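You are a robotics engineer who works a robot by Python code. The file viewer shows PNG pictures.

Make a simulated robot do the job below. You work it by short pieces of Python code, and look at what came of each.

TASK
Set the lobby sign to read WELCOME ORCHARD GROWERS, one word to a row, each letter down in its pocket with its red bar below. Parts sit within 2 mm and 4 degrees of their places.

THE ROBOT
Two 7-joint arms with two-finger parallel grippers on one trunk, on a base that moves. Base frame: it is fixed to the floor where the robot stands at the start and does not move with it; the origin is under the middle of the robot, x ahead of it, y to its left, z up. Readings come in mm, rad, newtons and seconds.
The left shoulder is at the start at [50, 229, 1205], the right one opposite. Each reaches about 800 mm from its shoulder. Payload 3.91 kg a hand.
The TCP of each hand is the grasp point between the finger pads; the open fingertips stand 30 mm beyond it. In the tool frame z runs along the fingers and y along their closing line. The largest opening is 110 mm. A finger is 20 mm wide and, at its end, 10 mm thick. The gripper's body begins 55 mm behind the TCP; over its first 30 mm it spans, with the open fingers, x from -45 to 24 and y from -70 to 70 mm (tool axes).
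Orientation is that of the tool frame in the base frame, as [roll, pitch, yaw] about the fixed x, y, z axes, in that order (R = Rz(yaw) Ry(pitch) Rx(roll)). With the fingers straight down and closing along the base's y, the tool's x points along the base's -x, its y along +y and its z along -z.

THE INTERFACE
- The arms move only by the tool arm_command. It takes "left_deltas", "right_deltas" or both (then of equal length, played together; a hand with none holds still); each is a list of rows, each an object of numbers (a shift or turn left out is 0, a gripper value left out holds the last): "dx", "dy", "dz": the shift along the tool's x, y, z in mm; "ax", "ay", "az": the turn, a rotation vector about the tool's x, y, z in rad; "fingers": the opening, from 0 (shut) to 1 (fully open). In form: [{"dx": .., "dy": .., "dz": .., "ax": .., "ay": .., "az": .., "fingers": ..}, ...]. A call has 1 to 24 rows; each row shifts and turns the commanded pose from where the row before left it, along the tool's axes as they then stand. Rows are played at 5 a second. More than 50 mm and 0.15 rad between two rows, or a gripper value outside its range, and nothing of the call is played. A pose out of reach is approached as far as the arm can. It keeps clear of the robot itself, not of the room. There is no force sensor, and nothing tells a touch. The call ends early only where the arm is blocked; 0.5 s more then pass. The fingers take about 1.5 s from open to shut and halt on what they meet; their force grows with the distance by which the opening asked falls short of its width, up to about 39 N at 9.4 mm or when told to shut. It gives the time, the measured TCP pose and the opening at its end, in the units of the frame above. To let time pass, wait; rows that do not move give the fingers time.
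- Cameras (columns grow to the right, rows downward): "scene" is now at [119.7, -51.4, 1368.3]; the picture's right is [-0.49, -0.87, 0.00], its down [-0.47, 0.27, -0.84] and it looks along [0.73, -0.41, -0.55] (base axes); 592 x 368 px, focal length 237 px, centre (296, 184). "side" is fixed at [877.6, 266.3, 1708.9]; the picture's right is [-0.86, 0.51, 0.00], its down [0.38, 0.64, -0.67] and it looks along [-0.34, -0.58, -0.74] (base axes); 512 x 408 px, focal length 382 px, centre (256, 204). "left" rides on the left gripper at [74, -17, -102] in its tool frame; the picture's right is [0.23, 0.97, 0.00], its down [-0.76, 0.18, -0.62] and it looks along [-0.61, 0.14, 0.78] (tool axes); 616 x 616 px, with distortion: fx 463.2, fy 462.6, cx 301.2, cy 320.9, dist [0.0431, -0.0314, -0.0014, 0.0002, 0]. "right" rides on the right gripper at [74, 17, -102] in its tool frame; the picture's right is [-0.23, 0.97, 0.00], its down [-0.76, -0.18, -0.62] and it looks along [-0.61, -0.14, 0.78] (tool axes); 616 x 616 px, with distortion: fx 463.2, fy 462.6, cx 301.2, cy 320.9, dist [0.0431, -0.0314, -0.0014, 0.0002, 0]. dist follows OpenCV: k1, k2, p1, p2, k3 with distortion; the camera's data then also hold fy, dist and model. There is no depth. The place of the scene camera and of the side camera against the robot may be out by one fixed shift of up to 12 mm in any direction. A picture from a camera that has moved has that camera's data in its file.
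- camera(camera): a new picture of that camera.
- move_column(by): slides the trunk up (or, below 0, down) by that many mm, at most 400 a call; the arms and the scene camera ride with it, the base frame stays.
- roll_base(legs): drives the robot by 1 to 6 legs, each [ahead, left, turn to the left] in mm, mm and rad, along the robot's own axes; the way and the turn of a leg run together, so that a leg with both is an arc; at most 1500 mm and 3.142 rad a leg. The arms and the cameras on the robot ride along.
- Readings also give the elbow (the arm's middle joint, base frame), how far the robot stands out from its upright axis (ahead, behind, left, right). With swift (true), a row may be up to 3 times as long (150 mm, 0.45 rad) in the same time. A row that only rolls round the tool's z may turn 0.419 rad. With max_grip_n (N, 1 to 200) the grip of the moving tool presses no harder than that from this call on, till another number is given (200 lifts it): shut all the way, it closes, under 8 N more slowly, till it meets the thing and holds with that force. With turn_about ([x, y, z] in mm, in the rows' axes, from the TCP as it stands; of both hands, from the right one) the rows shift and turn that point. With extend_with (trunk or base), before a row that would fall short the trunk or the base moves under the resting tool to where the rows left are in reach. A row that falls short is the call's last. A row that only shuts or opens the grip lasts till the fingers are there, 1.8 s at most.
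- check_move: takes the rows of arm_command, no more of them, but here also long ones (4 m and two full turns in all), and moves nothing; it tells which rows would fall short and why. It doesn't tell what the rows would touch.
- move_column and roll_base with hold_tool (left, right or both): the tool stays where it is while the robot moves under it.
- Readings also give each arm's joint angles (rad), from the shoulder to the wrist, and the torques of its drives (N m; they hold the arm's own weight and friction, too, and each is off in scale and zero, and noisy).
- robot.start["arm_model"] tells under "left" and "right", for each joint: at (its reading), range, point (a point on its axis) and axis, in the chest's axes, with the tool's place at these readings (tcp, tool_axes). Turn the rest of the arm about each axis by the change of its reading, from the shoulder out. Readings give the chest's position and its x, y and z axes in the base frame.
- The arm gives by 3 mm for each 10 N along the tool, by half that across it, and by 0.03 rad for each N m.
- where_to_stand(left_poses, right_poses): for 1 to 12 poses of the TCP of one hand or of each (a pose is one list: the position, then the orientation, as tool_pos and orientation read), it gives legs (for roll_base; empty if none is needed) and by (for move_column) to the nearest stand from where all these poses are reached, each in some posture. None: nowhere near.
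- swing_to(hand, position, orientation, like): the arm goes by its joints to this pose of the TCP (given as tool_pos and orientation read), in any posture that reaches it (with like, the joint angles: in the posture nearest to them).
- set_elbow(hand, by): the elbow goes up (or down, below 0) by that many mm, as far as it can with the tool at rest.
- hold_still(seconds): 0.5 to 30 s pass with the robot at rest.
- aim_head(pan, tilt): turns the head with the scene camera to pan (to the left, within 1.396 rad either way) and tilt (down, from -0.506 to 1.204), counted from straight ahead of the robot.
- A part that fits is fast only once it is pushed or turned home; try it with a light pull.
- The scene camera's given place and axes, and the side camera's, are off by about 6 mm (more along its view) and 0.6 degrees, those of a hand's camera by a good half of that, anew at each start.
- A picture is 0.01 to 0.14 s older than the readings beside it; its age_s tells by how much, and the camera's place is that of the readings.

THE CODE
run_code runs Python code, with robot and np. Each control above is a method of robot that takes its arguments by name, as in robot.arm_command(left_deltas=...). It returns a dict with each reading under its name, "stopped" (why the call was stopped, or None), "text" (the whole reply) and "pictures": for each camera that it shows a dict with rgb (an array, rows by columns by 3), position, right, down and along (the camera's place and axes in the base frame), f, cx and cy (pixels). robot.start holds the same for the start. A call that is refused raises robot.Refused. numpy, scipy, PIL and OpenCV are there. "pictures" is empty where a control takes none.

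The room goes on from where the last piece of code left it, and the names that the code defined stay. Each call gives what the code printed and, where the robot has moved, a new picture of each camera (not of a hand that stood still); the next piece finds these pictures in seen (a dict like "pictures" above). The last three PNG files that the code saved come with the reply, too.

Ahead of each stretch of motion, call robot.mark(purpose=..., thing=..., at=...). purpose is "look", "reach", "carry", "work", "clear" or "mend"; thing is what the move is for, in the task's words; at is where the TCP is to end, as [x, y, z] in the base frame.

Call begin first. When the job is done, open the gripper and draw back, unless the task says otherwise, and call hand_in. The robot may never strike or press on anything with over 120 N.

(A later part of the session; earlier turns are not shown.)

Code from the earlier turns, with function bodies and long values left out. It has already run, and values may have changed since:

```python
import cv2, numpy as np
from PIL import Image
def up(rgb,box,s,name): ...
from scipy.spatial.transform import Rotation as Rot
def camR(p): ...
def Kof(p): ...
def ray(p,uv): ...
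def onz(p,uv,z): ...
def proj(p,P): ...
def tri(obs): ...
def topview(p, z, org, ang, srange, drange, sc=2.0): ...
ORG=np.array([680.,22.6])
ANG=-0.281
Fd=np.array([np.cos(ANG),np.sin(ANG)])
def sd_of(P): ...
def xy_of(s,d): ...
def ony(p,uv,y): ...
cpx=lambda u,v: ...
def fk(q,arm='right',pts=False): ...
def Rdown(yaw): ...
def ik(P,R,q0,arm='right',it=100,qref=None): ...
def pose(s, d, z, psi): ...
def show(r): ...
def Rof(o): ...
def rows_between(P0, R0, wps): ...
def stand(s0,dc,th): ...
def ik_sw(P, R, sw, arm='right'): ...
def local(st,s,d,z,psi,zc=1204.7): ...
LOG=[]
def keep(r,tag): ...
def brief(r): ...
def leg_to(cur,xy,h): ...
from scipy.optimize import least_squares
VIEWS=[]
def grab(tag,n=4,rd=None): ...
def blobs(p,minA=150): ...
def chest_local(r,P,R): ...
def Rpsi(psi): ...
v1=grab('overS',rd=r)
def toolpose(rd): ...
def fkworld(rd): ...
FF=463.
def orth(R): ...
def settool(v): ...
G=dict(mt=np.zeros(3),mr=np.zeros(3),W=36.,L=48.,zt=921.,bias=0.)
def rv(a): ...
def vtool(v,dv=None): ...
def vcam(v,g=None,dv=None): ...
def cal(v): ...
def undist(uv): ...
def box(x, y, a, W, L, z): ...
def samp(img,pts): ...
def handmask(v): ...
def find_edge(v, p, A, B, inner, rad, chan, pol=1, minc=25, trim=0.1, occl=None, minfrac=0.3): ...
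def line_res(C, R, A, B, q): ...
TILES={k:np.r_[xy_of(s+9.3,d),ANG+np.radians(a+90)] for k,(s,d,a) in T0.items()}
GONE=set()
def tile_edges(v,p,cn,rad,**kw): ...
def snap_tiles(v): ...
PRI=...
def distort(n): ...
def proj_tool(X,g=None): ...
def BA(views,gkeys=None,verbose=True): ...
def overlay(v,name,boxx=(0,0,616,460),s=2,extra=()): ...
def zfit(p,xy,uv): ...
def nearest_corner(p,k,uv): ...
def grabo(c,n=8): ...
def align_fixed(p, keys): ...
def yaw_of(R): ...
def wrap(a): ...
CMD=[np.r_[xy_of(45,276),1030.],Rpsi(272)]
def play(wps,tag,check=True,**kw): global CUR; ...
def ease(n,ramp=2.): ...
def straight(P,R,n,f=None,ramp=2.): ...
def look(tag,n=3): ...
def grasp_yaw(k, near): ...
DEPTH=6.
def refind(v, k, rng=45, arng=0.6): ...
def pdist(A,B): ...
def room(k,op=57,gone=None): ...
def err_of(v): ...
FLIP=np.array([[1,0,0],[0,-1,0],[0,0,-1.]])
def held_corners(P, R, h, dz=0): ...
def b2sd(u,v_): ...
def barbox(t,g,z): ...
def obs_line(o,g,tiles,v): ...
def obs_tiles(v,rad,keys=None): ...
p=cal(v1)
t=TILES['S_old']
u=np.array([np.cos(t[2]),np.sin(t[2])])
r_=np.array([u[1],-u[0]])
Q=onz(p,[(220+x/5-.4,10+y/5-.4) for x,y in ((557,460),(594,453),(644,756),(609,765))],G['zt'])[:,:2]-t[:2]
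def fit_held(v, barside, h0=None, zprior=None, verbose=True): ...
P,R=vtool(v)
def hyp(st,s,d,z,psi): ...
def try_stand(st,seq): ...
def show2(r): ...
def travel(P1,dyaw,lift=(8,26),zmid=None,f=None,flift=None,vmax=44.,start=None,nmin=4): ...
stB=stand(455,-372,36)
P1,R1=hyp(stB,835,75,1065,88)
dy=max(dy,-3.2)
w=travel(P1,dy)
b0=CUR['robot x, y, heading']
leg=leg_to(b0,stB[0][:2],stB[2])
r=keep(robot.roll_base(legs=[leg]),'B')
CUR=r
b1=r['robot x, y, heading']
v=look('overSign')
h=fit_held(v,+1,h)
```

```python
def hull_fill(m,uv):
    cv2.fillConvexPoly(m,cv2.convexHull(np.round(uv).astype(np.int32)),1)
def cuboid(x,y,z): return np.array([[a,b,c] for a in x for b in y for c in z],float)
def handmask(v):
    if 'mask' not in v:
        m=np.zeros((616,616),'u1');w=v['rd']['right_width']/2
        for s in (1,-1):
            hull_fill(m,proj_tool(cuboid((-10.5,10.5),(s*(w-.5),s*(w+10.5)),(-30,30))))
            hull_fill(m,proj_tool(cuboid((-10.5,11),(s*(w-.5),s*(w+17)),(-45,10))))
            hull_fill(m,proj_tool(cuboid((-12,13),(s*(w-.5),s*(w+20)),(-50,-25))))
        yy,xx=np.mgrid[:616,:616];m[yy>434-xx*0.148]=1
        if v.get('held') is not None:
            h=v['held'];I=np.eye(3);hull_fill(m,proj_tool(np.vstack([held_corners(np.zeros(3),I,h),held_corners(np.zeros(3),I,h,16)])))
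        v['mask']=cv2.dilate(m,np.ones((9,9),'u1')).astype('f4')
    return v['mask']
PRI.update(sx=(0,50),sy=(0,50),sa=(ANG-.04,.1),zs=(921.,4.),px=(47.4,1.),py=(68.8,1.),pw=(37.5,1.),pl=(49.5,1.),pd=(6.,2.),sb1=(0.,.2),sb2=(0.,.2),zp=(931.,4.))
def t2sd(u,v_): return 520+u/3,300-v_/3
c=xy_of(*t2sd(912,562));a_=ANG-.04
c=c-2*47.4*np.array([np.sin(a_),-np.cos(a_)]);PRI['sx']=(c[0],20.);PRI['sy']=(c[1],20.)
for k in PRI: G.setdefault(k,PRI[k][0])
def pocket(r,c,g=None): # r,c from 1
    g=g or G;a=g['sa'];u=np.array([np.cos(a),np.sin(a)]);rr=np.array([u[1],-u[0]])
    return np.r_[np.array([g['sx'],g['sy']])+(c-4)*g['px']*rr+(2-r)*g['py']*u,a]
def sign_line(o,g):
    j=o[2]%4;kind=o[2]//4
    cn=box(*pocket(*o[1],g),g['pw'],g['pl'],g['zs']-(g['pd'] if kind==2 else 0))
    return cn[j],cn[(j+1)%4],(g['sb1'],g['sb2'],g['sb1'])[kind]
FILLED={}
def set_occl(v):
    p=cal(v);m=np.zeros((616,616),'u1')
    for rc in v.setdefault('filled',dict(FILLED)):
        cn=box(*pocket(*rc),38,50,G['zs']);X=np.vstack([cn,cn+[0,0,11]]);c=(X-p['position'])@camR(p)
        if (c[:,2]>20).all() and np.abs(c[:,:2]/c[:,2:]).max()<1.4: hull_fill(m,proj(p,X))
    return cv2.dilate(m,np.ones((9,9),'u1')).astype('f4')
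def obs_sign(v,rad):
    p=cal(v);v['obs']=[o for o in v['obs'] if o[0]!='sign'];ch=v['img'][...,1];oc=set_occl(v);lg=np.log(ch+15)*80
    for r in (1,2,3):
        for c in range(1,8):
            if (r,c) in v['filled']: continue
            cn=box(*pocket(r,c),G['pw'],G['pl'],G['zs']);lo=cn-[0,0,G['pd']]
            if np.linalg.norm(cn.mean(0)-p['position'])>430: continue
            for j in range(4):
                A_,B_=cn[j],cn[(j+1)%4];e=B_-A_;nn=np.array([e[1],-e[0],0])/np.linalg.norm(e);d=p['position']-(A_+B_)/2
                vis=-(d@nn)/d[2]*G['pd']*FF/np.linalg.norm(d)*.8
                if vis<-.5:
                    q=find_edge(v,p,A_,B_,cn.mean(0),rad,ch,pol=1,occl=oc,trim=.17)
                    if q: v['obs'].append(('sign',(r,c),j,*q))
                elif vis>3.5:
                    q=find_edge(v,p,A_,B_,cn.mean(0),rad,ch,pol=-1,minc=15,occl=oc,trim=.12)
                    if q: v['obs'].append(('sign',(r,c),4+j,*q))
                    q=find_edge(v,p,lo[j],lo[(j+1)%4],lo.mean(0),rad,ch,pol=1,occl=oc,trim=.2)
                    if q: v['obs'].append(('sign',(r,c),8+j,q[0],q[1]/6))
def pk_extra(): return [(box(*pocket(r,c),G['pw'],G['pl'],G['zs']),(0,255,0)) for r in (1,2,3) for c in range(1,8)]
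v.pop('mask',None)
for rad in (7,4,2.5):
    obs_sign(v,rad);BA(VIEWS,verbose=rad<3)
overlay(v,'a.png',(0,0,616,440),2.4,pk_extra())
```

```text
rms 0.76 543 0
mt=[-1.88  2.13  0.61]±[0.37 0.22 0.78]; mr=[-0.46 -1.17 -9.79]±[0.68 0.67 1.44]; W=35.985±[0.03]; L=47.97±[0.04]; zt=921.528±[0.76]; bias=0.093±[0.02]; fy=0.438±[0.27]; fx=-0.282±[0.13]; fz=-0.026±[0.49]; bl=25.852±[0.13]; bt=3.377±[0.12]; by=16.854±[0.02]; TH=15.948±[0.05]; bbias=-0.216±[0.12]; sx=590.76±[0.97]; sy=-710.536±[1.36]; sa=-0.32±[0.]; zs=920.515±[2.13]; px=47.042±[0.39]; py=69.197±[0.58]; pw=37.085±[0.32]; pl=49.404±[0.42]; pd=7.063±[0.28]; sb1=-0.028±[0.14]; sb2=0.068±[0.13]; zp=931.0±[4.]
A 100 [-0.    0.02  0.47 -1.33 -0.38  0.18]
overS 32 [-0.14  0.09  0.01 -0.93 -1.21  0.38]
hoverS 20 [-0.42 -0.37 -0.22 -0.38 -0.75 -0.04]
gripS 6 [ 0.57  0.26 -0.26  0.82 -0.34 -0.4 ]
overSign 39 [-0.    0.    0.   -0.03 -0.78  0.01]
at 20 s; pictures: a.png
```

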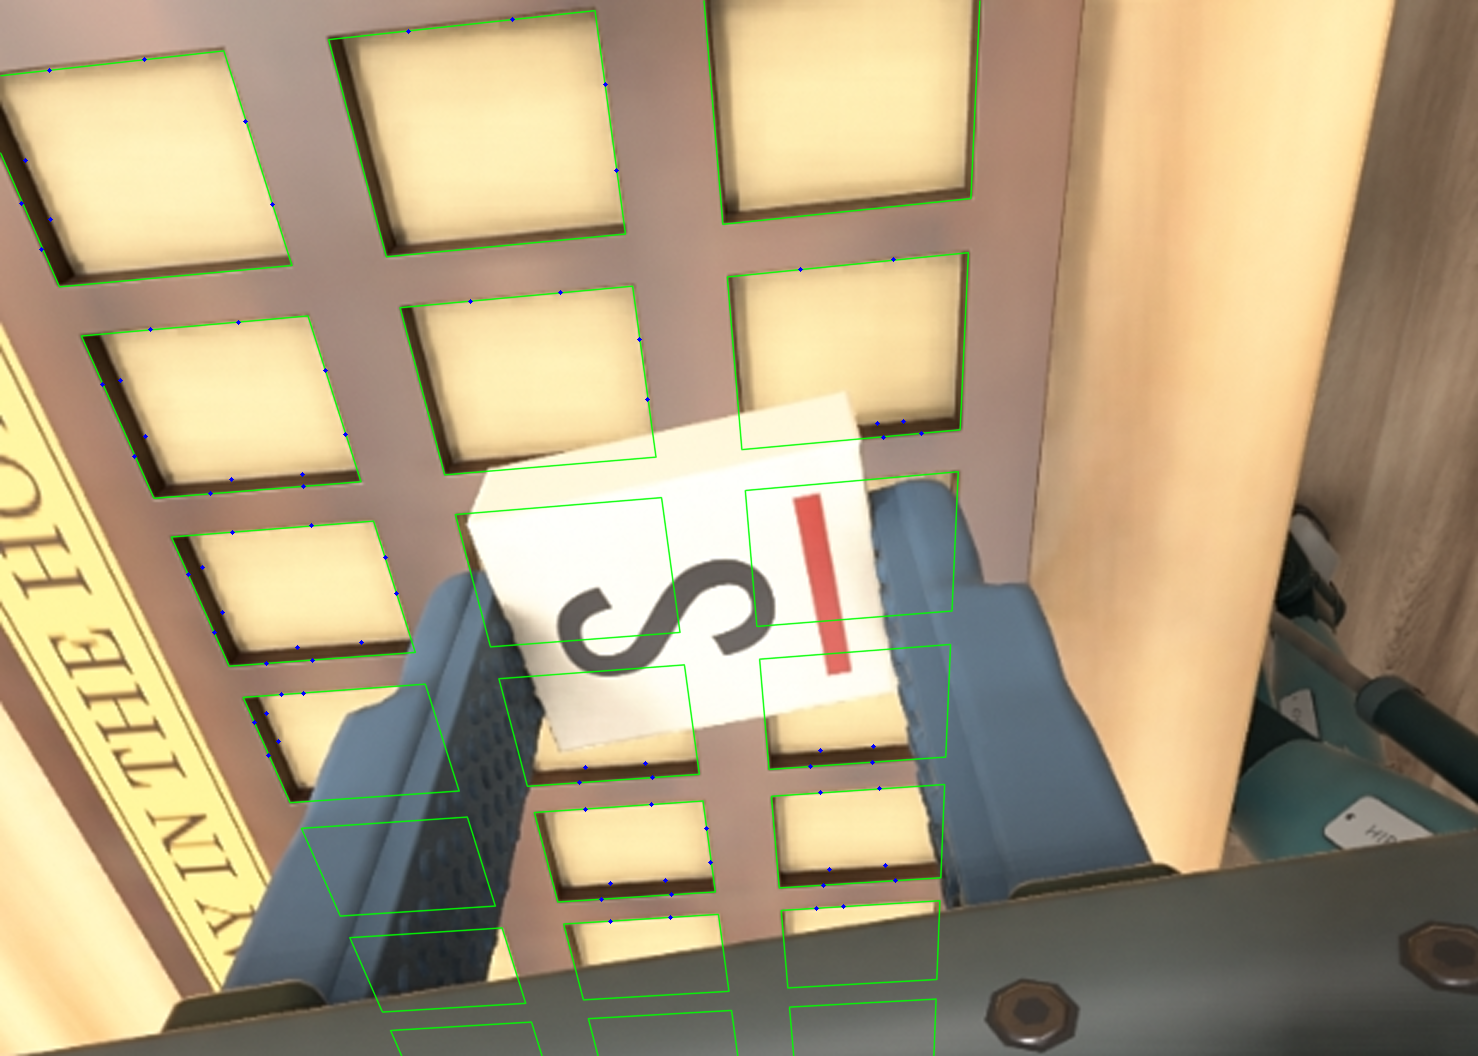

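```python
def ink(v,h):
    m=np.zeros((616,616),'u1');c=box(0,0,np.pi/2,G['W']-4,G['L']-6,0)@FLIP;hull_fill(m,proj_tool(h[:3]+c@rv(h[3:]).T))
    g=v['img'][...,1].astype('f4');bg=cv2.GaussianBlur(cv2.morphologyEx(g,cv2.MORPH_CLOSE,np.ones((23,23),'u1')),(0,0),3)
    k=np.clip((1-g/bg-.12)/.35,0,1)*m;return k.astype('f4'),m
def slip(va,vb,h):
    a,m=ink(va,h);b,_=ink(vb,h);a=cv2.GaussianBlur(a,(0,0),2);b=cv2.GaussianBlur(b,(0,0),2)
    cc,Wm=cv2.findTransformECC(a,b,np.eye(2,3,dtype='f4'),cv2.MOTION_EUCLIDEAN,(3,100,1e-6),None,1)
    c=proj_tool(h[:3]);return Wm@np.r_[c,1]-c,float(Wm[1,0]),cc
vg=VIEWS[3];print(slip(vg,v,vg['held']))
def held_on_floor(vg,barside):
    P,R=vtool(vg);z=(R.T@(np.r_[P[:2],G['zt']]-P))[2];return fit_held(vg,barside,zprior=(z,.15))
hS=held_on_floor(vg,1)
pk=pocket(3,7);print(sd_of(pk),np.degrees(pk[2]-ANG))
def chk(seq):
    wp=[(np.r_[xy_of(s,d),z],Rpsi(psi),None) for s,d,z,psi in seq]
    return robot.check_move(right_deltas=rows_between(CMD[0],CMD[1],wp))['text'][:400]
print(chk([(871,45,965,88),(871,45,953,88),(871,45,990,88),(215,113,990,102),(215,113,945,102),(215,113,990,102),(878,181,1000,268),(878,181,953,268),(878,181,1000,268),(129,261,1000,262),(129,261,945,262)]))
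print(chk([(871,45,965,88),(871,45,953,88),(871,45,990,88),(48,81,990,163),(48,81,945,163),(48,81,990,163),(830,181,1000,268),(830,181,953,268)]))
print(CUR['text'])
```

```text
(array([-0.09, -0.2 ]), -0.0014869535807520151, 0.9990075236871719)
held [ 1.01 -0.26 23.64] rot mrad [-11.15   1.24  -5.81] sig [0.08 0.02 0.14 5.24 3.49 2.31] {'near': 3.3, 'far': 1.0, '-y': 2.4, '+y': 0.5, 'bar0': 1.0, 'bar1': 0.4, 'bar2': 1.7, 'bar3': 3.3}
[867.46  42.94] -2.229335764145573
every row is in reach
every row is in reach
time_s: 20.3
left_tool_pos: [415.9, 242.5, 1256.0]
left_orientation: [-3.141, -0.002, -2.795]
left_width: 110.0
left_joint angles: [2.121, 1.299, -1.456, 2.149, -1.059, 2.009, -2.166]
left_joint torques: [6.64, -2.79, 5.01, -2.35, 0.05, -0.03, 0.08]
left_elbow: [187.4, 386.2, 1312.7]
right_tool_pos: [520.3, -795.9, 1064.7]
right_orientation: [-3.138, 0.0, -1.764]
right_width: 47.2
right_joint angles: [0.918, 2.32, -1.581, 1.513, -1.061, 1.124, 1.185]
right_joint torques: [-3.35, 8.28, 5.53, -4.04, -0.26, -0.11, 0.13]
right_elbow: [298.6, -631.1, 1374.4]
trunk travel left (down, up): [-476.0, 27.0]
robot x, y, heading: [239.3, -153.7, 0.35]
stands out: [348.0, 295.0, 587.0, 778.0]
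chest position: [238.4, -152.6, 1255.5]
chest axes: [[0.9404, 0.3401, -0.0003], [-0.3401, 0.9404, -0.001], [0.0, 0.001, 1.0]]
head pan, tilt: [-0.517, 0.578]
at 20 s; pictures: scene, side
```

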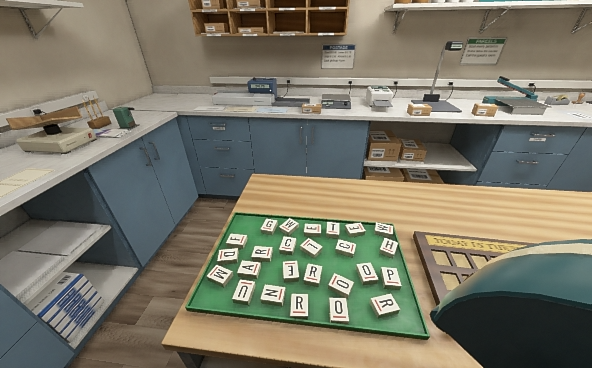

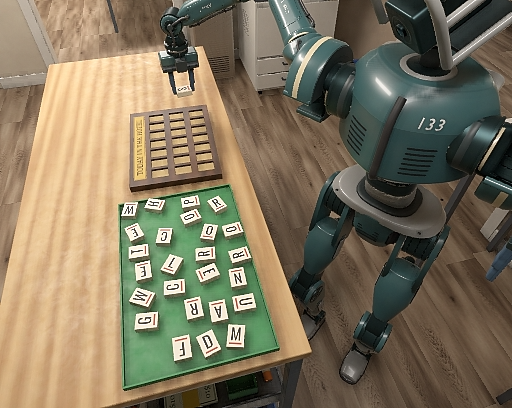

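```python
def place_pose(rc,h,barside,clear):
    pk=pocket(*rc);R=Rdown(pk[2]+barside*np.pi/2+h[5])   # tool +y points to the bar when barside=+1
    b=h[:3]+rv(h[3:])@[0,0,G['TH']*.75]
    P=np.r_[pk[:2],0]-R@b;P[2]=G['zs']+clear+G['TH']+h[2]
    return P,R
Pp,Rp=place_pose((3,7),hS,1,7);print(Pp,np.degrees(yaw_of(Rp)-ANG),Rp[:2,1]@Fd)
robot.mark(purpose='carry',thing='letter S',at=place_pose((3,7),hS,1,-7)[0].tolist())
w=[];u=ease(6);
for i,a in enumerate(u):
    b=min(1,a*1.15);w.append((np.r_[CMD[0][:2]+(Pp[:2]-CMD[0][:2])*b,CMD[0][2]+(Pp[2]-CMD[0][2])*a],Rdown(yaw_of(CMD[1])+wrap(yaw_of(Rp)-yaw_of(CMD[1]))*b),None))
play(w,'hoverPS')
v=look('hoverPS',4);print(slip(vg,v,hS));v['held']=hS
for rad in (7,4,2.5):
    obs_sign(v,rad);BA(VIEWS,verbose=rad<3)
hS=held_on_floor(vg,1);v['held']=hS
P,R=vtool(v);Pp,Rp=place_pose((3,7),hS,1,7);print('to go',R.T@(Pp-P),wrap(yaw_of(Rp)-yaw_of(R))*1000,'true-cmd',err_of(v))
overlay(v,'a.png',(0,0,616,440),2.4,pk_extra()+[(held_corners(P,R,hS),(255,0,0)),(held_corners(P,R,hS,16),(0,255,255))])
```

```text
[ 480.9  -821.73  967.1 ] 87.43772510166039 -0.9990002214753235
hoverPS 6 rows; stopped None t 21.7 w 47.2 read-cmd [-0.1   0.03 -1.9 ] fk-cmd [ 0.16  0.51 -1.36] [ 1.38 -2.15 -0.49] q [ 1.07  2.21 -1.93  1.39 -1.04  0.92  1.18] elbow z 1331.5 chest [238.7, -153.9, 1254.1]
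(array([-0.08, -0.19]), -0.0015493446262553334, 0.9990537257509534)
rms 0.78 581 1
mt=[-1.92  2.17  0.71]±[0.36 0.21 0.77]; mr=[-0.29 -1.23 -9.59]±[0.59 0.61 1.43]; W=35.984±[0.03]; L=47.968±[0.04]; zt=921.464±[0.75]; bias=0.093±[0.02]; fy=0.41±[0.27]; fx=-0.287±[0.12]; fz=-0.011±[0.49]; bl=25.85±[0.13]; bt=3.377±[0.12]; by=16.852±[0.02]; TH=15.945±[0.05]; bbias=-0.215±[0.12]; sx=590.08±[0.67]; sy=-710.997±[0.83]; sa=-0.32±[0.]; zs=921.737±[1.16]; px=46.803±[0.21]; py=68.869±[0.31]; pw=36.897±[0.18]; pl=49.146±[0.23]; pd=6.851±[0.13]; sb1=-0.116±[0.09]; sb2=0.16±[0.1]; zp=931.0±[4.]
A 100 [-0.04  0.04  0.46 -1.22 -0.31  0.23]
overS 32 [-0.12  0.09  0.02 -0.91 -1.29  0.41]
hoverS 20 [-0.41 -0.38 -0.22 -0.38 -0.81 -0.04]
gripS 6 [ 0.58  0.26 -0.26  0.82 -0.35 -0.4 ]
overSign 39 [-0.13  0.29  0.11  0.08 -0.66 -0.01]
hoverPS 16 [ 0.13 -0.29 -0.12 -0.09 -0.37 -0.07]
held [ 0.98 -0.26 23.71] rot mrad [-11.15   1.4   -5.67] sig [0.08 0.02 0.14 5.25 3.5  2.31] {'near': 3.2, 'far': 1.0, '-y': 2.4, '+y': 0.5, 'bar0': 1.0, 'bar1': 0.4, 'bar2': 1.7, 'bar3': 3.3}
to go [-0.37  0.26 -2.72] 1.035620669779913 true-cmd (array([-0.04, -0.31, -1.44]), np.float64(-0.001107161167995141))
at 22 s; pictures: scene, right, side, a.png
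```

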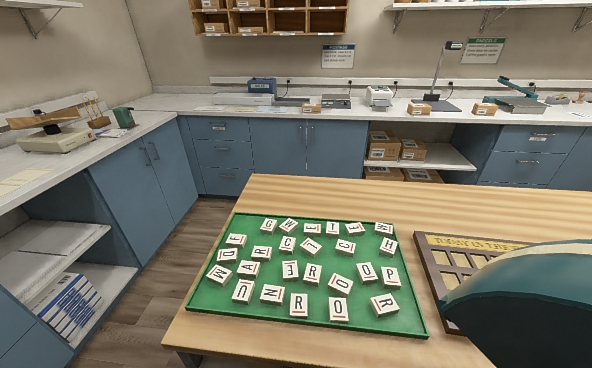

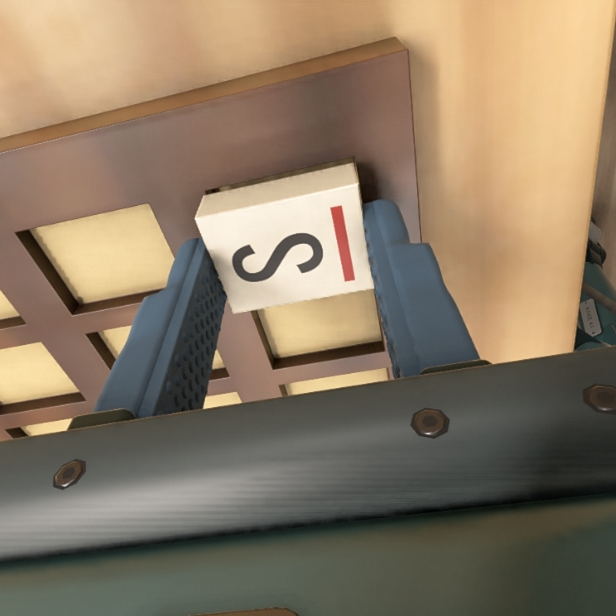

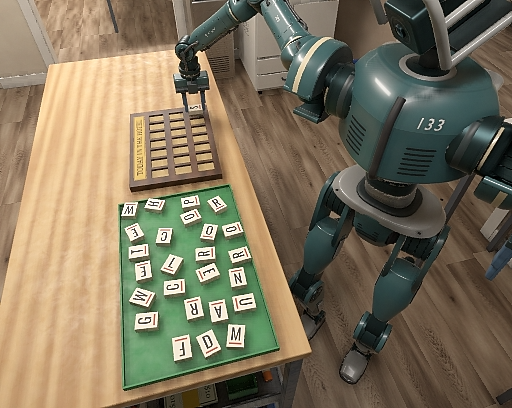

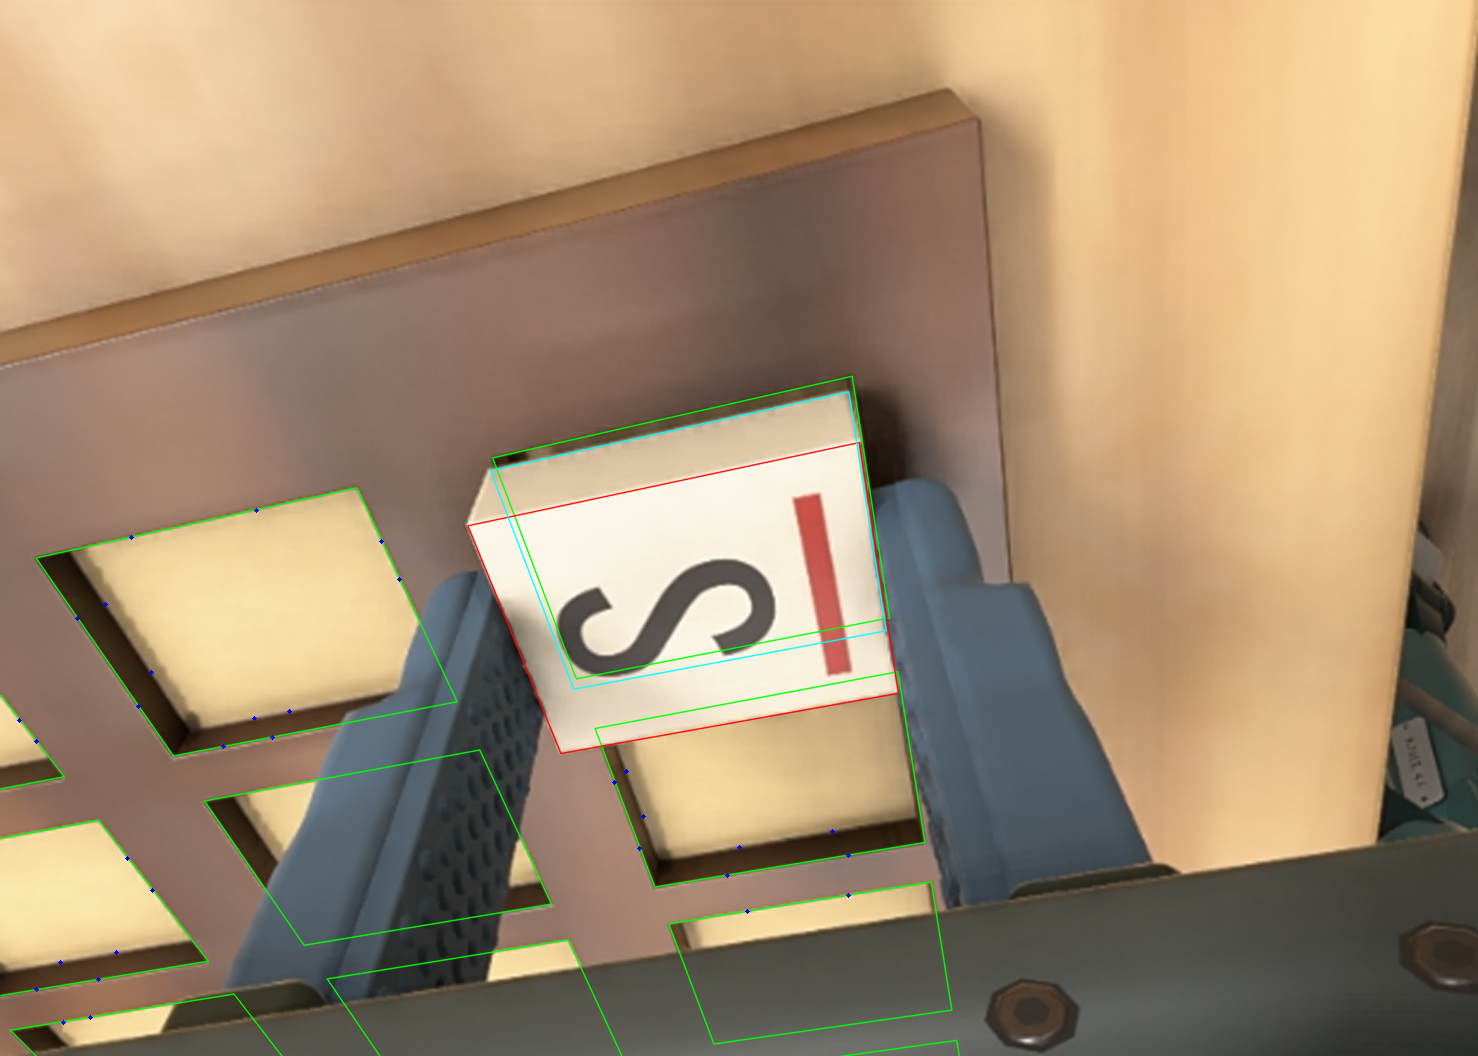

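```python
PRI.update(px=(47.05,.25),py=(69.05,.25));BA(VIEWS,verbose=False);hS=held_on_floor(vg,1)
print({k:round(G[k],2) for k in ('zs','px','py','pw','pl','pd')})
e,ey=err_of(v);Pp,Rp=place_pose((3,7),hS,1,-3);Pc=Pp-e;Rc_=Rdown(yaw_of(Rp)-ey);print(Pc-CMD[0])
z0=CMD[0][2];w=[(np.r_[Pc[:2],z0+(Pc[2]-z0)*a],Rc_,None) for a in (.2,.4,.7,1)]
play(w,'inS')
vh=v;v=look('inS',4);print(slip(vg,v,hS));v['held']=hS
for rad in (5,2.5):
    obs_sign(v,rad);BA(VIEWS,verbose=rad<3)
P,R=vtool(v);Pp,Rp=place_pose((3,7),hS,1,-3);print('to go',R.T@(Pp-P),wrap(yaw_of(Rp)-yaw_of(R))*1000,'true-cmd',err_of(v),err_of(vh))
overlay(v,'a.png',(140,120,460,350),4,pk_extra())
```

```text
held [ 0.99 -0.26 23.69] rot mrad [-11.14   1.38  -5.69] sig [0.08 0.02 0.14 5.25 3.5  2.31] {'near': 3.3, 'far': 1.0, '-y': 2.4, '+y': 0.5, 'bar0': 1.0, 'bar1': 0.4, 'bar2': 1.7, 'bar3': 3.3}
{'zs': 921.31, 'px': 46.91, 'py': 69.03, 'pw': 36.98, 'pl': 49.26, 'pd': 6.87}
[-0.04  0.57 -7.61]
inS 4 rows; stopped None t 22.9 w 47.2 read-cmd [-0.96 -1.54 -0.99] fk-cmd [-0.98  0.24 -1.52] [ 0.75 -4.04 -1.52] q [ 1.08  2.2  -1.96  1.39 -1.03  0.9   1.18] elbow z 1325.9 chest [238.6, -154.0, 1254.1]
(array([-0.08, -0.19]), -0.001521417056210339, 0.9990545471073202)
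rms 0.8 613 0
mt=[-1.94  2.21  0.72]±[0.36 0.21 0.77]; mr=[-0.01 -1.15 -9.56]±[0.54 0.58 1.42]; W=35.984±[0.03]; L=47.968±[0.04]; zt=921.468±[0.75]; bias=0.093±[0.02]; fy=0.406±[0.27]; fx=-0.288±[0.12]; fz=-0.015±[0.49]; bl=25.849±[0.13]; bt=3.376±[0.12]; by=16.852±[0.02]; TH=15.943±[0.05]; bbias=-0.215±[0.12]; sx=590.15±[0.47]; sy=-710.692±[0.56]; sa=-0.32±[0.]; zs=921.488±[0.9]; px=46.89±[0.11]; py=69.006±[0.17]; pw=36.963±[0.11]; pl=49.239±[0.13]; pd=6.751±[0.1]; sb1=-0.178±[0.08]; sb2=0.232±[0.09]; zp=931.0±[4.]
A 100 [-0.05  0.05  0.46 -1.04 -0.35  0.28]
overS 32 [-0.11  0.08  0.02 -0.94 -1.4   0.43]
hoverS 20 [-0.41 -0.39 -0.22 -0.42 -0.9  -0.07]
gripS 6 [ 0.57  0.25 -0.27  0.82 -0.37 -0.42]
overSign 39 [-0.2   0.28  0.34  0.28 -0.55  0.26]
hoverPS 16 [-0.03 -0.33 -0.07  0.04 -0.28  0.12]
inS 13 [ 0.22  0.05 -0.27 -0.58 -0.51 -0.47]
to go [-0.06  0.27 -0.04] 1.3313249626643042 true-cmd (array([-0.01, -0.53, -1.41]), np.float64(-0.0021401598420562884)) (array([-0.19, -0.36, -1.39]), np.float64(-0.0009182100406381899))
at 23 s; pictures: scene, right, side, a.png
```

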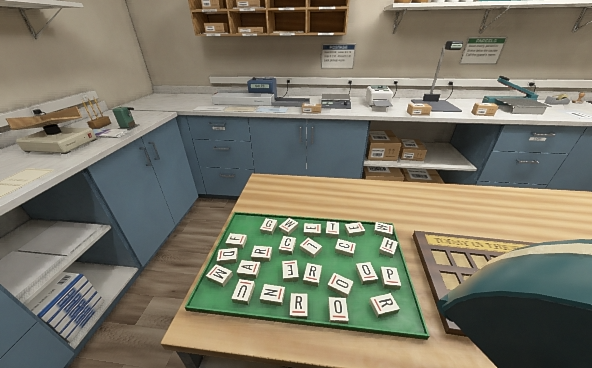

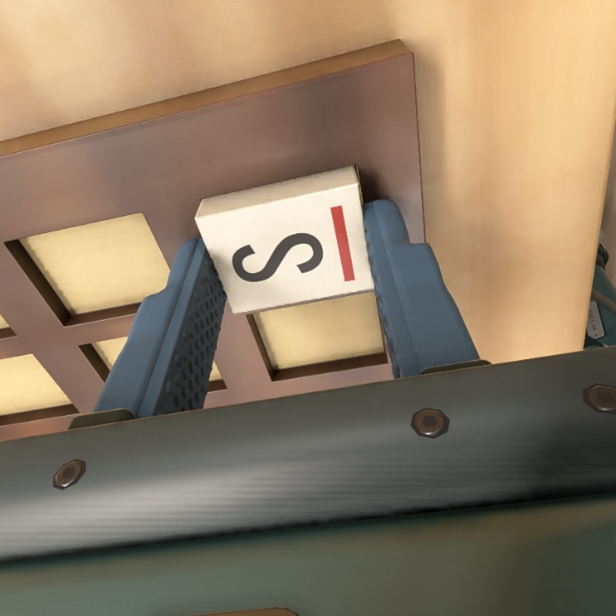

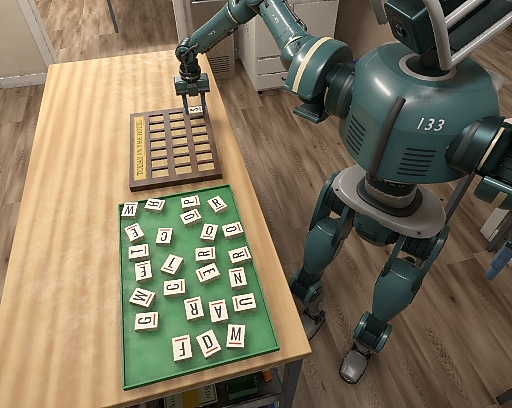

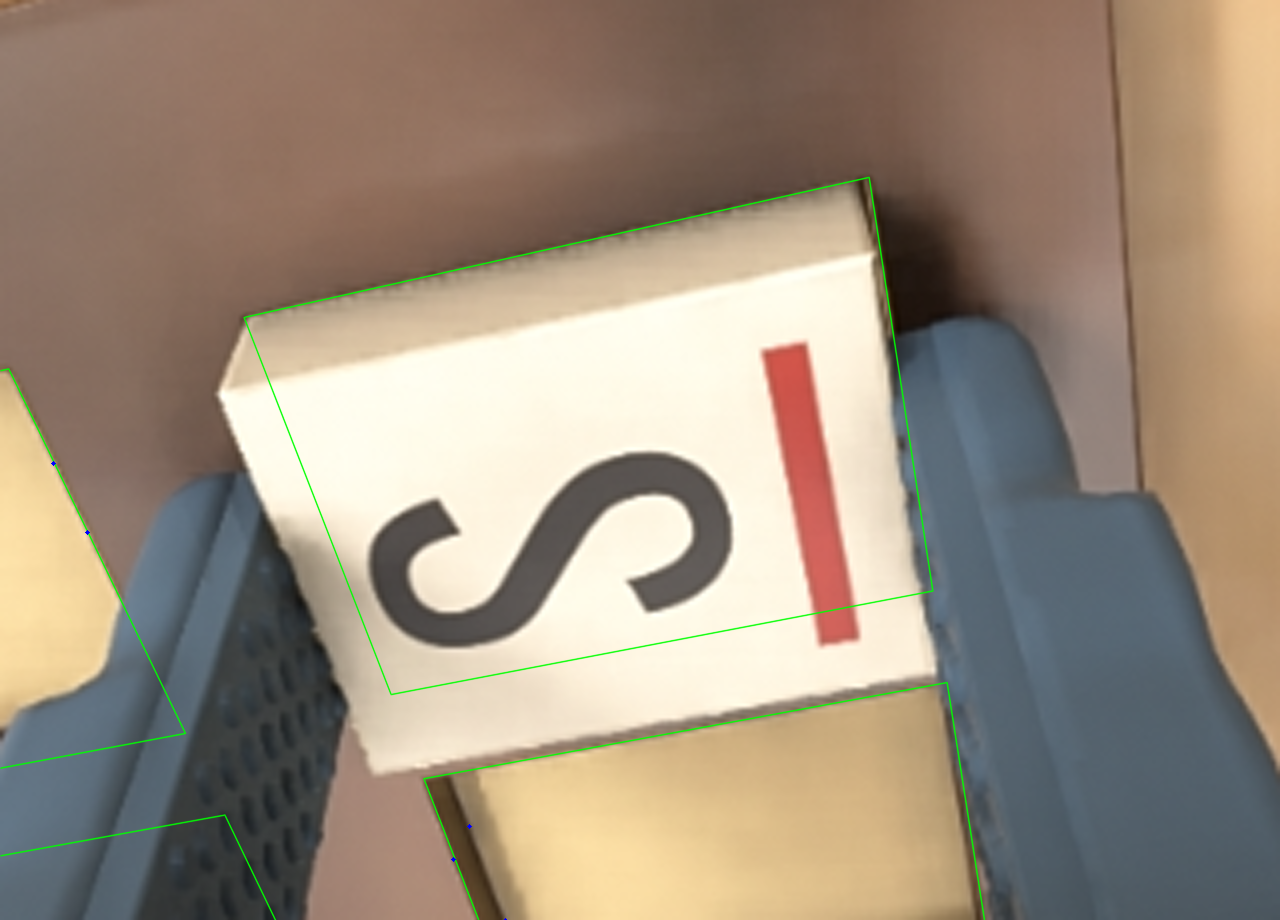

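```python
e,ey=err_of(v);Pp,Rp=place_pose((3,7),hS,1,-7.2);Pc=Pp-e;Rc_=Rdown(yaw_of(Rp)-ey);print(Pc-CMD[0])
REL=55/110
w=[(CMD[0]+(Pc-CMD[0])*a,Rc_,None) for a in (.6,1,1)]+[(Pc,Rc_,REL)]
play(w,'seatS')
GONE.discard('pS');TILES['pS']=pocket(3,7).copy()
for vv in VIEWS: vv['gone'].add('pS')
FILLED[(3,7)]='pS'
v=look('relS',4);print(slip(vg,v,hS))
G['zp']=G['zs']+9
for rad in (4,2.5):
    obs_sign(v,rad);obs_tiles(v,rad,['pS']);BA(VIEWS,verbose=rad<3)
def seated(k,rc):
    pk=pocket(*rc);d=TILES[k][:2]-pk[:2];u=np.array([np.cos(pk[2]),np.sin(pk[2])]);return np.array([d@[u[1],-u[0]],d@u,np.degrees(wrap(TILES[k][2]-pk[2]))])
print(seated('pS',(3,7)),G['zp']-G['zs'],err_of(v),[o[2] for o in v['obs'] if o[0]=='tile'])
up(v['rgb'],(140,120,460,350),4,'a.png')
```

```text
[-0.23  0.14 -4.16]
seatS 4 rows; stopped None t 24.1 w 55.2 read-cmd [-1.43 -0.68 -1.33] fk-cmd [-0.02 -0.   -1.25] [ 0.44 -1.83  0.15] q [ 1.09  2.19 -1.97  1.38 -1.03  0.89  1.17] elbow z 1326.2 chest [238.5, -153.9, 1254.1]
(array([-0.08,  3.97]), 0.003935249522328377, 0.9983769414739727)
rms 0.87 656 4
mt=[-1.97  2.24  0.75]±[0.35 0.2  0.76]; mr=[ 0.14 -1.01 -9.44]±[0.51 0.56 1.42]; W=35.987±[0.03]; L=47.962±[0.04]; zt=921.41±[0.74]; bias=0.094±[0.02]; fy=0.399±[0.27]; fx=-0.29±[0.12]; fz=0.002±[0.49]; bl=25.833±[0.1]; bt=3.363±[0.08]; by=16.873±[0.02]; TH=15.946±[0.05]; bbias=-0.195±[0.1]; sx=590.054±[0.46]; sy=-710.5±[0.54]; sa=-0.32±[0.]; zs=921.363±[0.86]; px=46.897±[0.11]; py=69.026±[0.16]; pw=36.973±[0.11]; pl=49.254±[0.13]; pd=6.721±[0.09]; sb1=-0.217±[0.07]; sb2=0.271±[0.08]; zp=932.251±[0.78]
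A 100 [-0.08  0.07  0.47 -0.93 -0.43  0.33]
overS 32 [-0.11  0.07  0.03 -0.97 -1.47  0.43]
hoverS 20 [-0.4  -0.39 -0.22 -0.45 -0.96 -0.08]
gripS 6 [ 0.58  0.26 -0.28  0.8  -0.37 -0.41]
overSign 39 [-0.28  0.43  0.31  0.44 -0.48  0.47]
hoverPS 16 [-0.13 -0.18 -0.12  0.12 -0.25  0.28]
inS 13 [ 0.12  0.19 -0.32 -0.49 -0.48 -0.31]
relS 17 [ 0.29 -0.45  0.11 -0.53 -0.27 -0.58]
[ 0.08  0.4  -0.55] 10.88814859520835 (array([-0.15, -0.69, -1.18]), np.float64(5.227163730436857e-05)) [0, 1, 3, 4, 5, 6, 7]
at 24 s; pictures: scene, right, side, a.png
```

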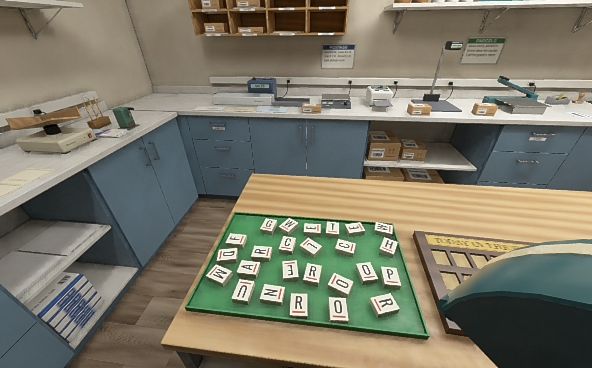

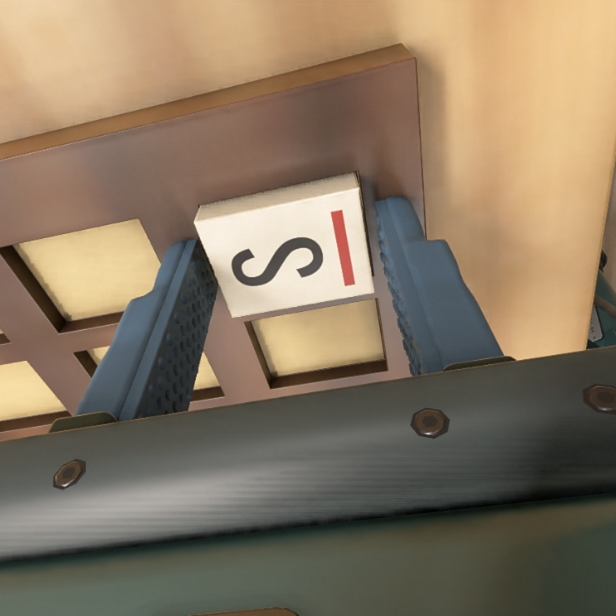

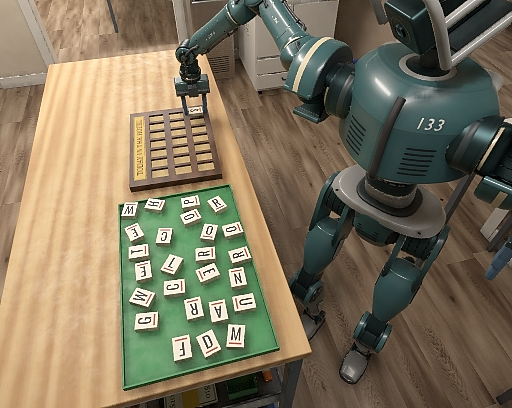

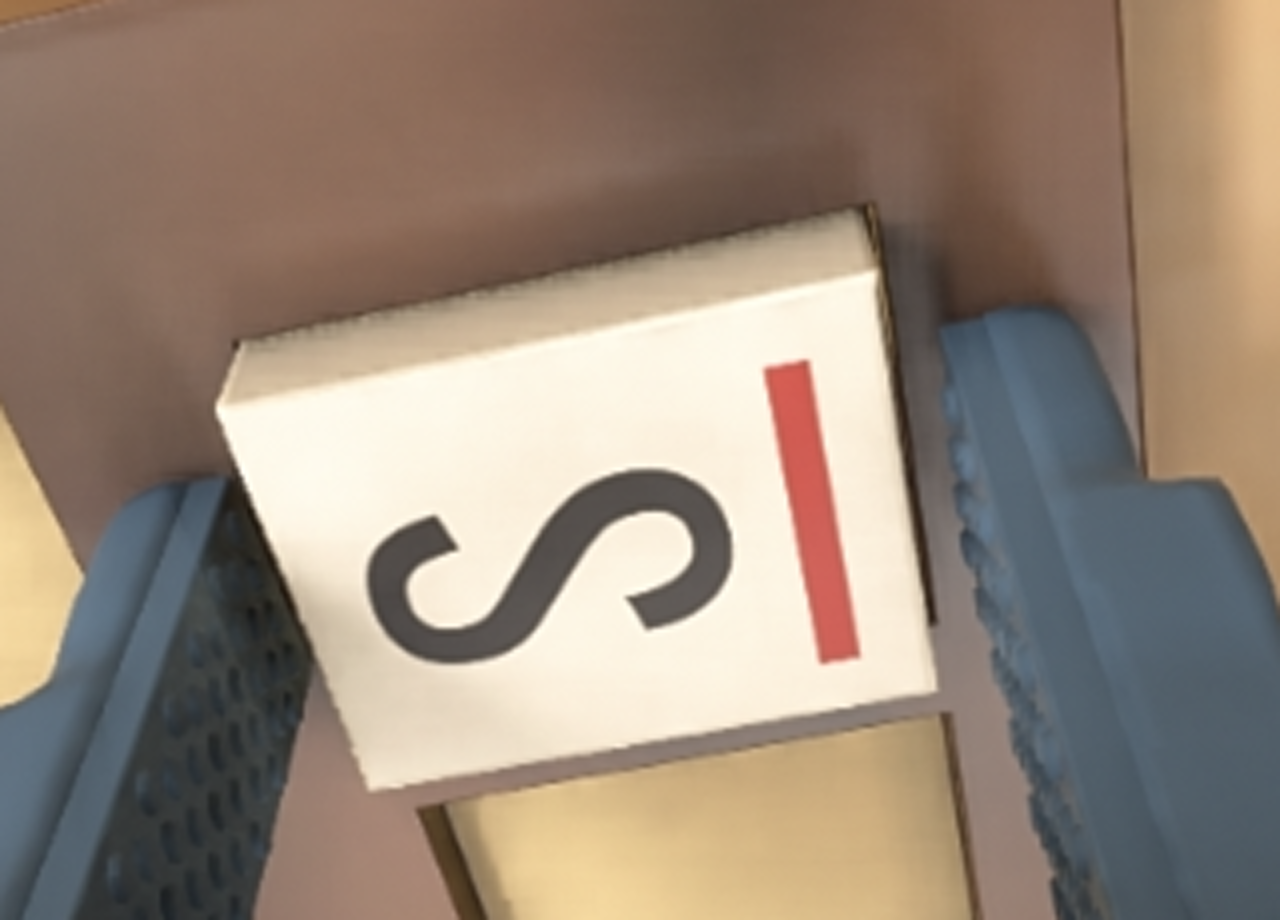

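```python
def wallprofile(v,rc,j,t=(.25,.5)):
    p=cal(v);cn=box(*pocket(*rc),G['pw'],G['pl'],G['zs']);A_,B_=cn[j],cn[(j+1)%4]
    dz=np.arange(-1.5,10.01,.5);pts=A_+(B_-A_)*np.linspace(*t,15)[:,None]
    return dz,np.array([samp(v['img'][...,1],proj(p,pts-[0,0,z])).mean() for z in dz])
for vv,rc,j,t in [(VIEWS[-1],(2,7),2,(.2,.7)),(VIEWS[-1],(3,6),3,(.3,.7)),(VIEWS[-3],(2,7),2,(.2,.7)),(VIEWS[-3],(3,6),3,(.3,.7)),(VIEWS[4],(1,6),2,(.2,.7)),(VIEWS[4],(2,3),3,(.2,.7))]:
    dz,pr=wallprofile(vv,rc,j,t);print(pr.round().astype(int))
print(dz)
up(v['rgb'],(0,230,130,350),9,'a.png');up(v['rgb'],(235,290,400,400),8,'b.png')
```

```text
[114 120 111  65  44  44  43  41  39  37  35  33  31  29  27  24  35  75 113 124 126 131 140 156]
[124 127 117  78  52  47  46  44  43  41  40  39  38  37  37  47  75 113 143 150 154 159 166 173]
[117 121 105  65  43  42  42  40  38  36  35  33  31  29  27  24  35  69 106 119 122 125 132 146]
[130 131 114  75  51  45  44  42  40  38  37  35  34  33  31  39  66 108 141 150 153 157 164 171]
[131 117  93  68  53  45  44  43  42  41  39  37  35  32  32  38  54  82 111 131 139 142 146 153]
[130 125 105  79  61  53  51  51  51  50  49  47  46  50  63  91 129 164 189 199 202 203 205 208]
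[-1.5 -1.  -0.5  0.   0.5  1.   1.5  2.   2.5  3.   3.5  4.   4.5  5.   5.5  6.   6.5  7.   7.5  8.   8.5  9.   9.5 10. ]
at 24 s; pictures: a.png, b.png
```

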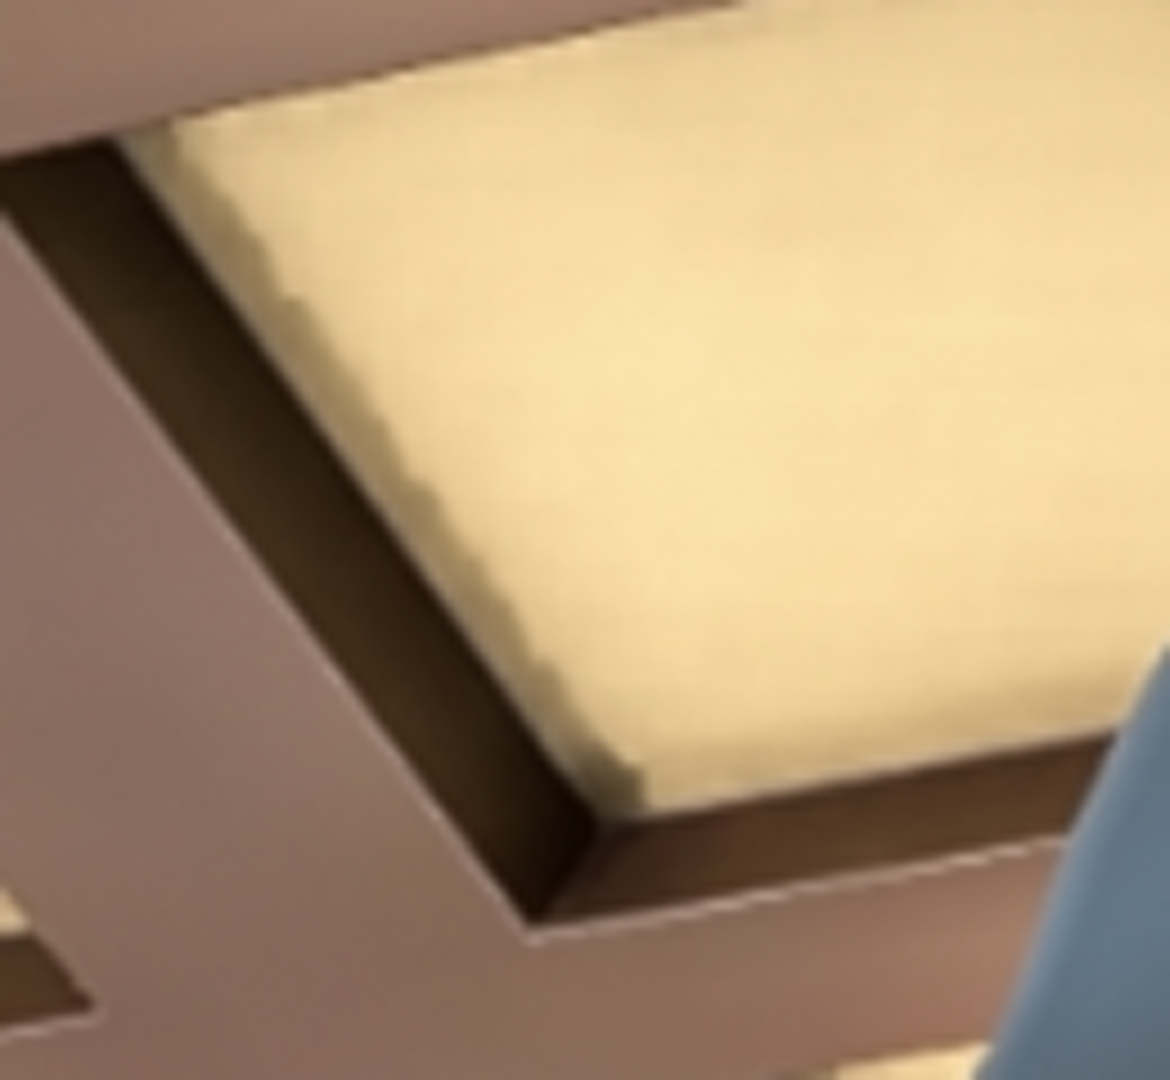

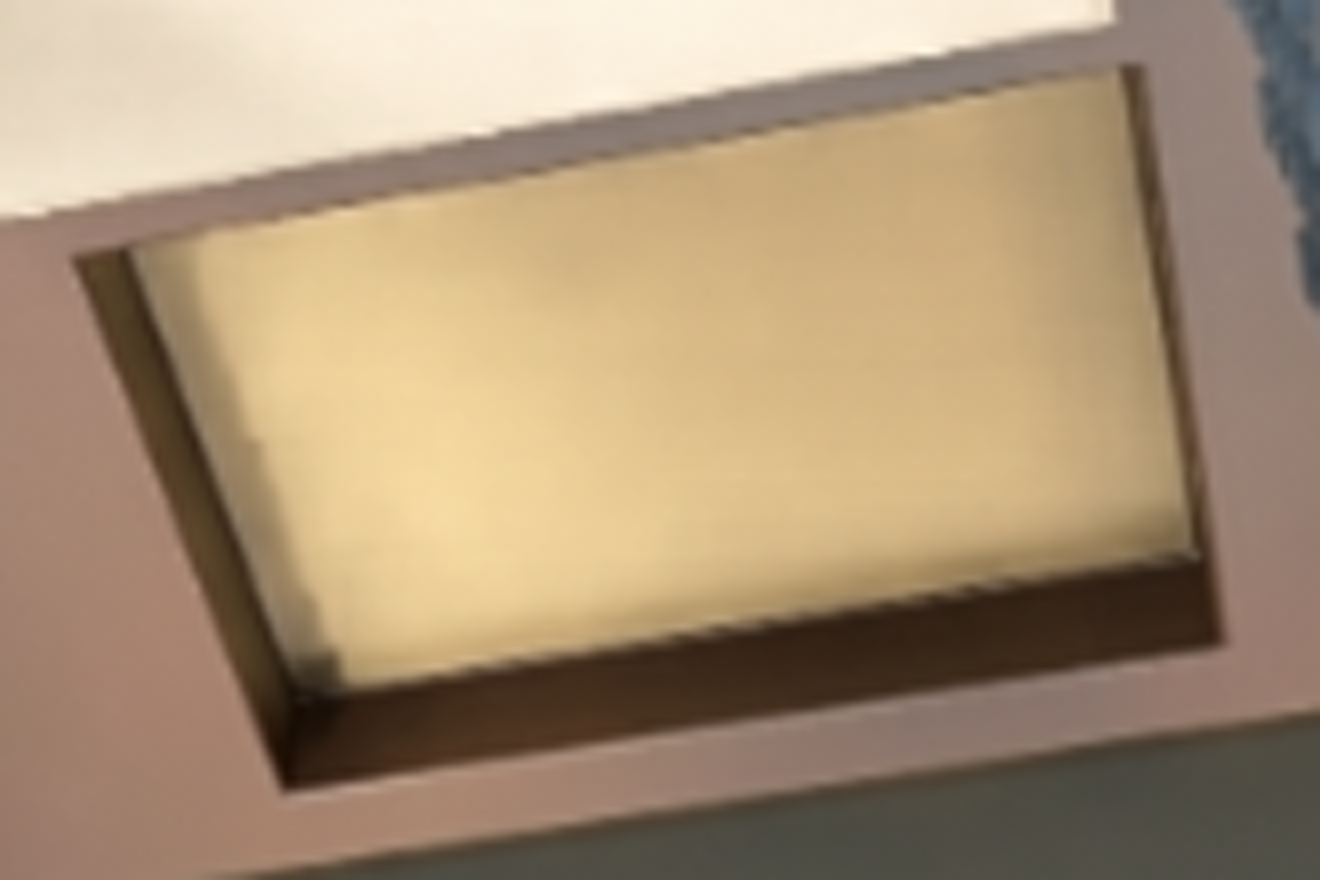

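```python
def slip3(va,vb,h,free=(0,1,2,3,4,5),x0=None):
    # pose change of the tile top (tool frame) between two pictures, from the ink pattern
    a,m=ink(va,h);a=cv2.GaussianBlur(a,(0,0),1.2)
    g=vb['img'][...,1].astype('f4');bg=cv2.GaussianBlur(cv2.morphologyEx(g,cv2.MORPH_CLOSE,np.ones((23,23),'u1')),(0,0),3)
    b0=np.clip((1-g/bg-.12)/.35,0,1).astype('f4');b=cv2.GaussianBlur(b0,(0,0),1.2)
    gx,gy=np.meshgrid(np.arange(-14.6,14.61,.3),np.arange(-20,20.01,.3));X=np.c_[gx.ravel(),gy.ravel(),np.zeros(gx.size)]
    uv=lambda x:proj_tool(x[:3]+X@rv(x[3:]).T);ua=uv(h);free=list(free);x=np.zeros(len(free)) if x0 is None else np.array(x0)
    for sg in (4,0):
        A_=samp(cv2.GaussianBlur(a,(0,0),sg) if sg else a,ua);bb=cv2.GaussianBlur(b*cv2.dilate(m,np.ones((5,5),'u1')),(0,0),sg) if sg else b
        def f(y):
            d=np.zeros(6);d[free]=y;return np.r_[(samp(bb,uv(h+d))-A_),y/np.array([5,5,5,.1,.1,.1])[free]*.1]
        s=least_squares(f,x,x_scale=np.array([1,1,1,.02,.02,.02])[free],diff_step=None);x=s.x
    d=np.zeros(6);d[free]=x;return d,float(np.sqrt(np.mean(s.fun**2)))
for a,b in ((3,5),(5,6),(6,7),(5,7)):
    for fr in ((0,1,2,3,4,5),(0,1,2,5)):
        d,rm=slip3(VIEWS[a],VIEWS[b],hS,fr);print(VIEWS[a]['tag'],VIEWS[b]['tag'],d*[1,1,1,1e3,1e3,1e3],round(rm,3))
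for vv in VIEWS[5:]: print(vv['tag'],vtool(vv)[0],vtool(vv)[0][2]-hS[2]-G['zs'])
fit_held(VIEWS[5],1);fit_held(VIEWS[6],1);fit_held(VIEWS[7],1);VIEWS[5]['held']=hS;VIEWS[6]['held']=hS;VIEWS[7]['held']=None
print([ (l['tag'],l['r']['right_joint torques']) for l in LOG[-3:]])
```

```text
gripS hoverPS [ 0.07 -0.01  0.   -1.49  1.3  -1.96] 0.012
gripS hoverPS [ 0.06 -0.01  0.02  0.    0.   -1.37] 0.012
hoverPS inS [-0.    0.    0.    0.08 -0.07  0.05] 0.001
hoverPS inS [-0.    0.   -0.    0.    0.    0.02] 0.001
inS relS [-0.58 -0.14 -1.51  1.94 -2.3   5.32] 0.006
inS relS [-0.54 -0.14 -1.57  0.    0.    4.52] 0.006
hoverPS relS [-0.59 -0.14 -1.49  2.23 -2.57  5.46] 0.006
hoverPS relS [-0.55 -0.14 -1.56  0.    0.    4.56] 0.006
hoverPS [ 480.6  -821.94  965.66] 20.61431125788158
inS [ 480.75 -821.54  958.03] 12.982001017230573
relS [ 480.47 -821.71  954.15] 9.10074347889406
held [ 1.16 -0.27 23.83] rot mrad [-12.79  -3.69  -3.17] sig [0.14 0.02 0.26 5.99 4.52 2.22] {'near': 2.4, 'far': 2.9, '-y': 1.9, '+y': 0.5, 'bar0': 0.4, 'bar1': 1.9, 'bar2': 0.7, 'bar3': 3.8}
held [ 1.11 -0.29 23.89] rot mrad [-17.26  -8.68  -6.16] sig [0.15 0.02 0.29 6.16 4.78 2.46] {'near': 2.0, 'far': 2.3, '-y': 1.5, '+y': 1.9, 'bar0': 1.4, 'bar1': 2.1, 'bar2': 0.9, 'bar3': 3.3}
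held [ 0.69 -0.42 22.1 ] rot mrad [-13.72  -3.14  -0.62] sig [0.14 0.02 0.26 5.77 4.4  2.38] {'near': 1.9, 'far': 2.2, '-y': 0.8, '+y': 2.0, 'bar0': 1.2, 'bar1': 2.2, 'bar2': 1.0, 'bar3': 3.7}
[('hoverPS', [-3.72, 6.56, 4.88, -4.13, -0.15, -0.08, 0.14]), ('inS', [-3.47, 5.8, 4.74, -3.97, -0.14, -0.07, 0.15]), ('seatS', [-3.8, 6.72, 4.73, -3.71, -0.21, -0.09, 0.13])]
at 24 s; pictures: none, as the robot has not moved
```

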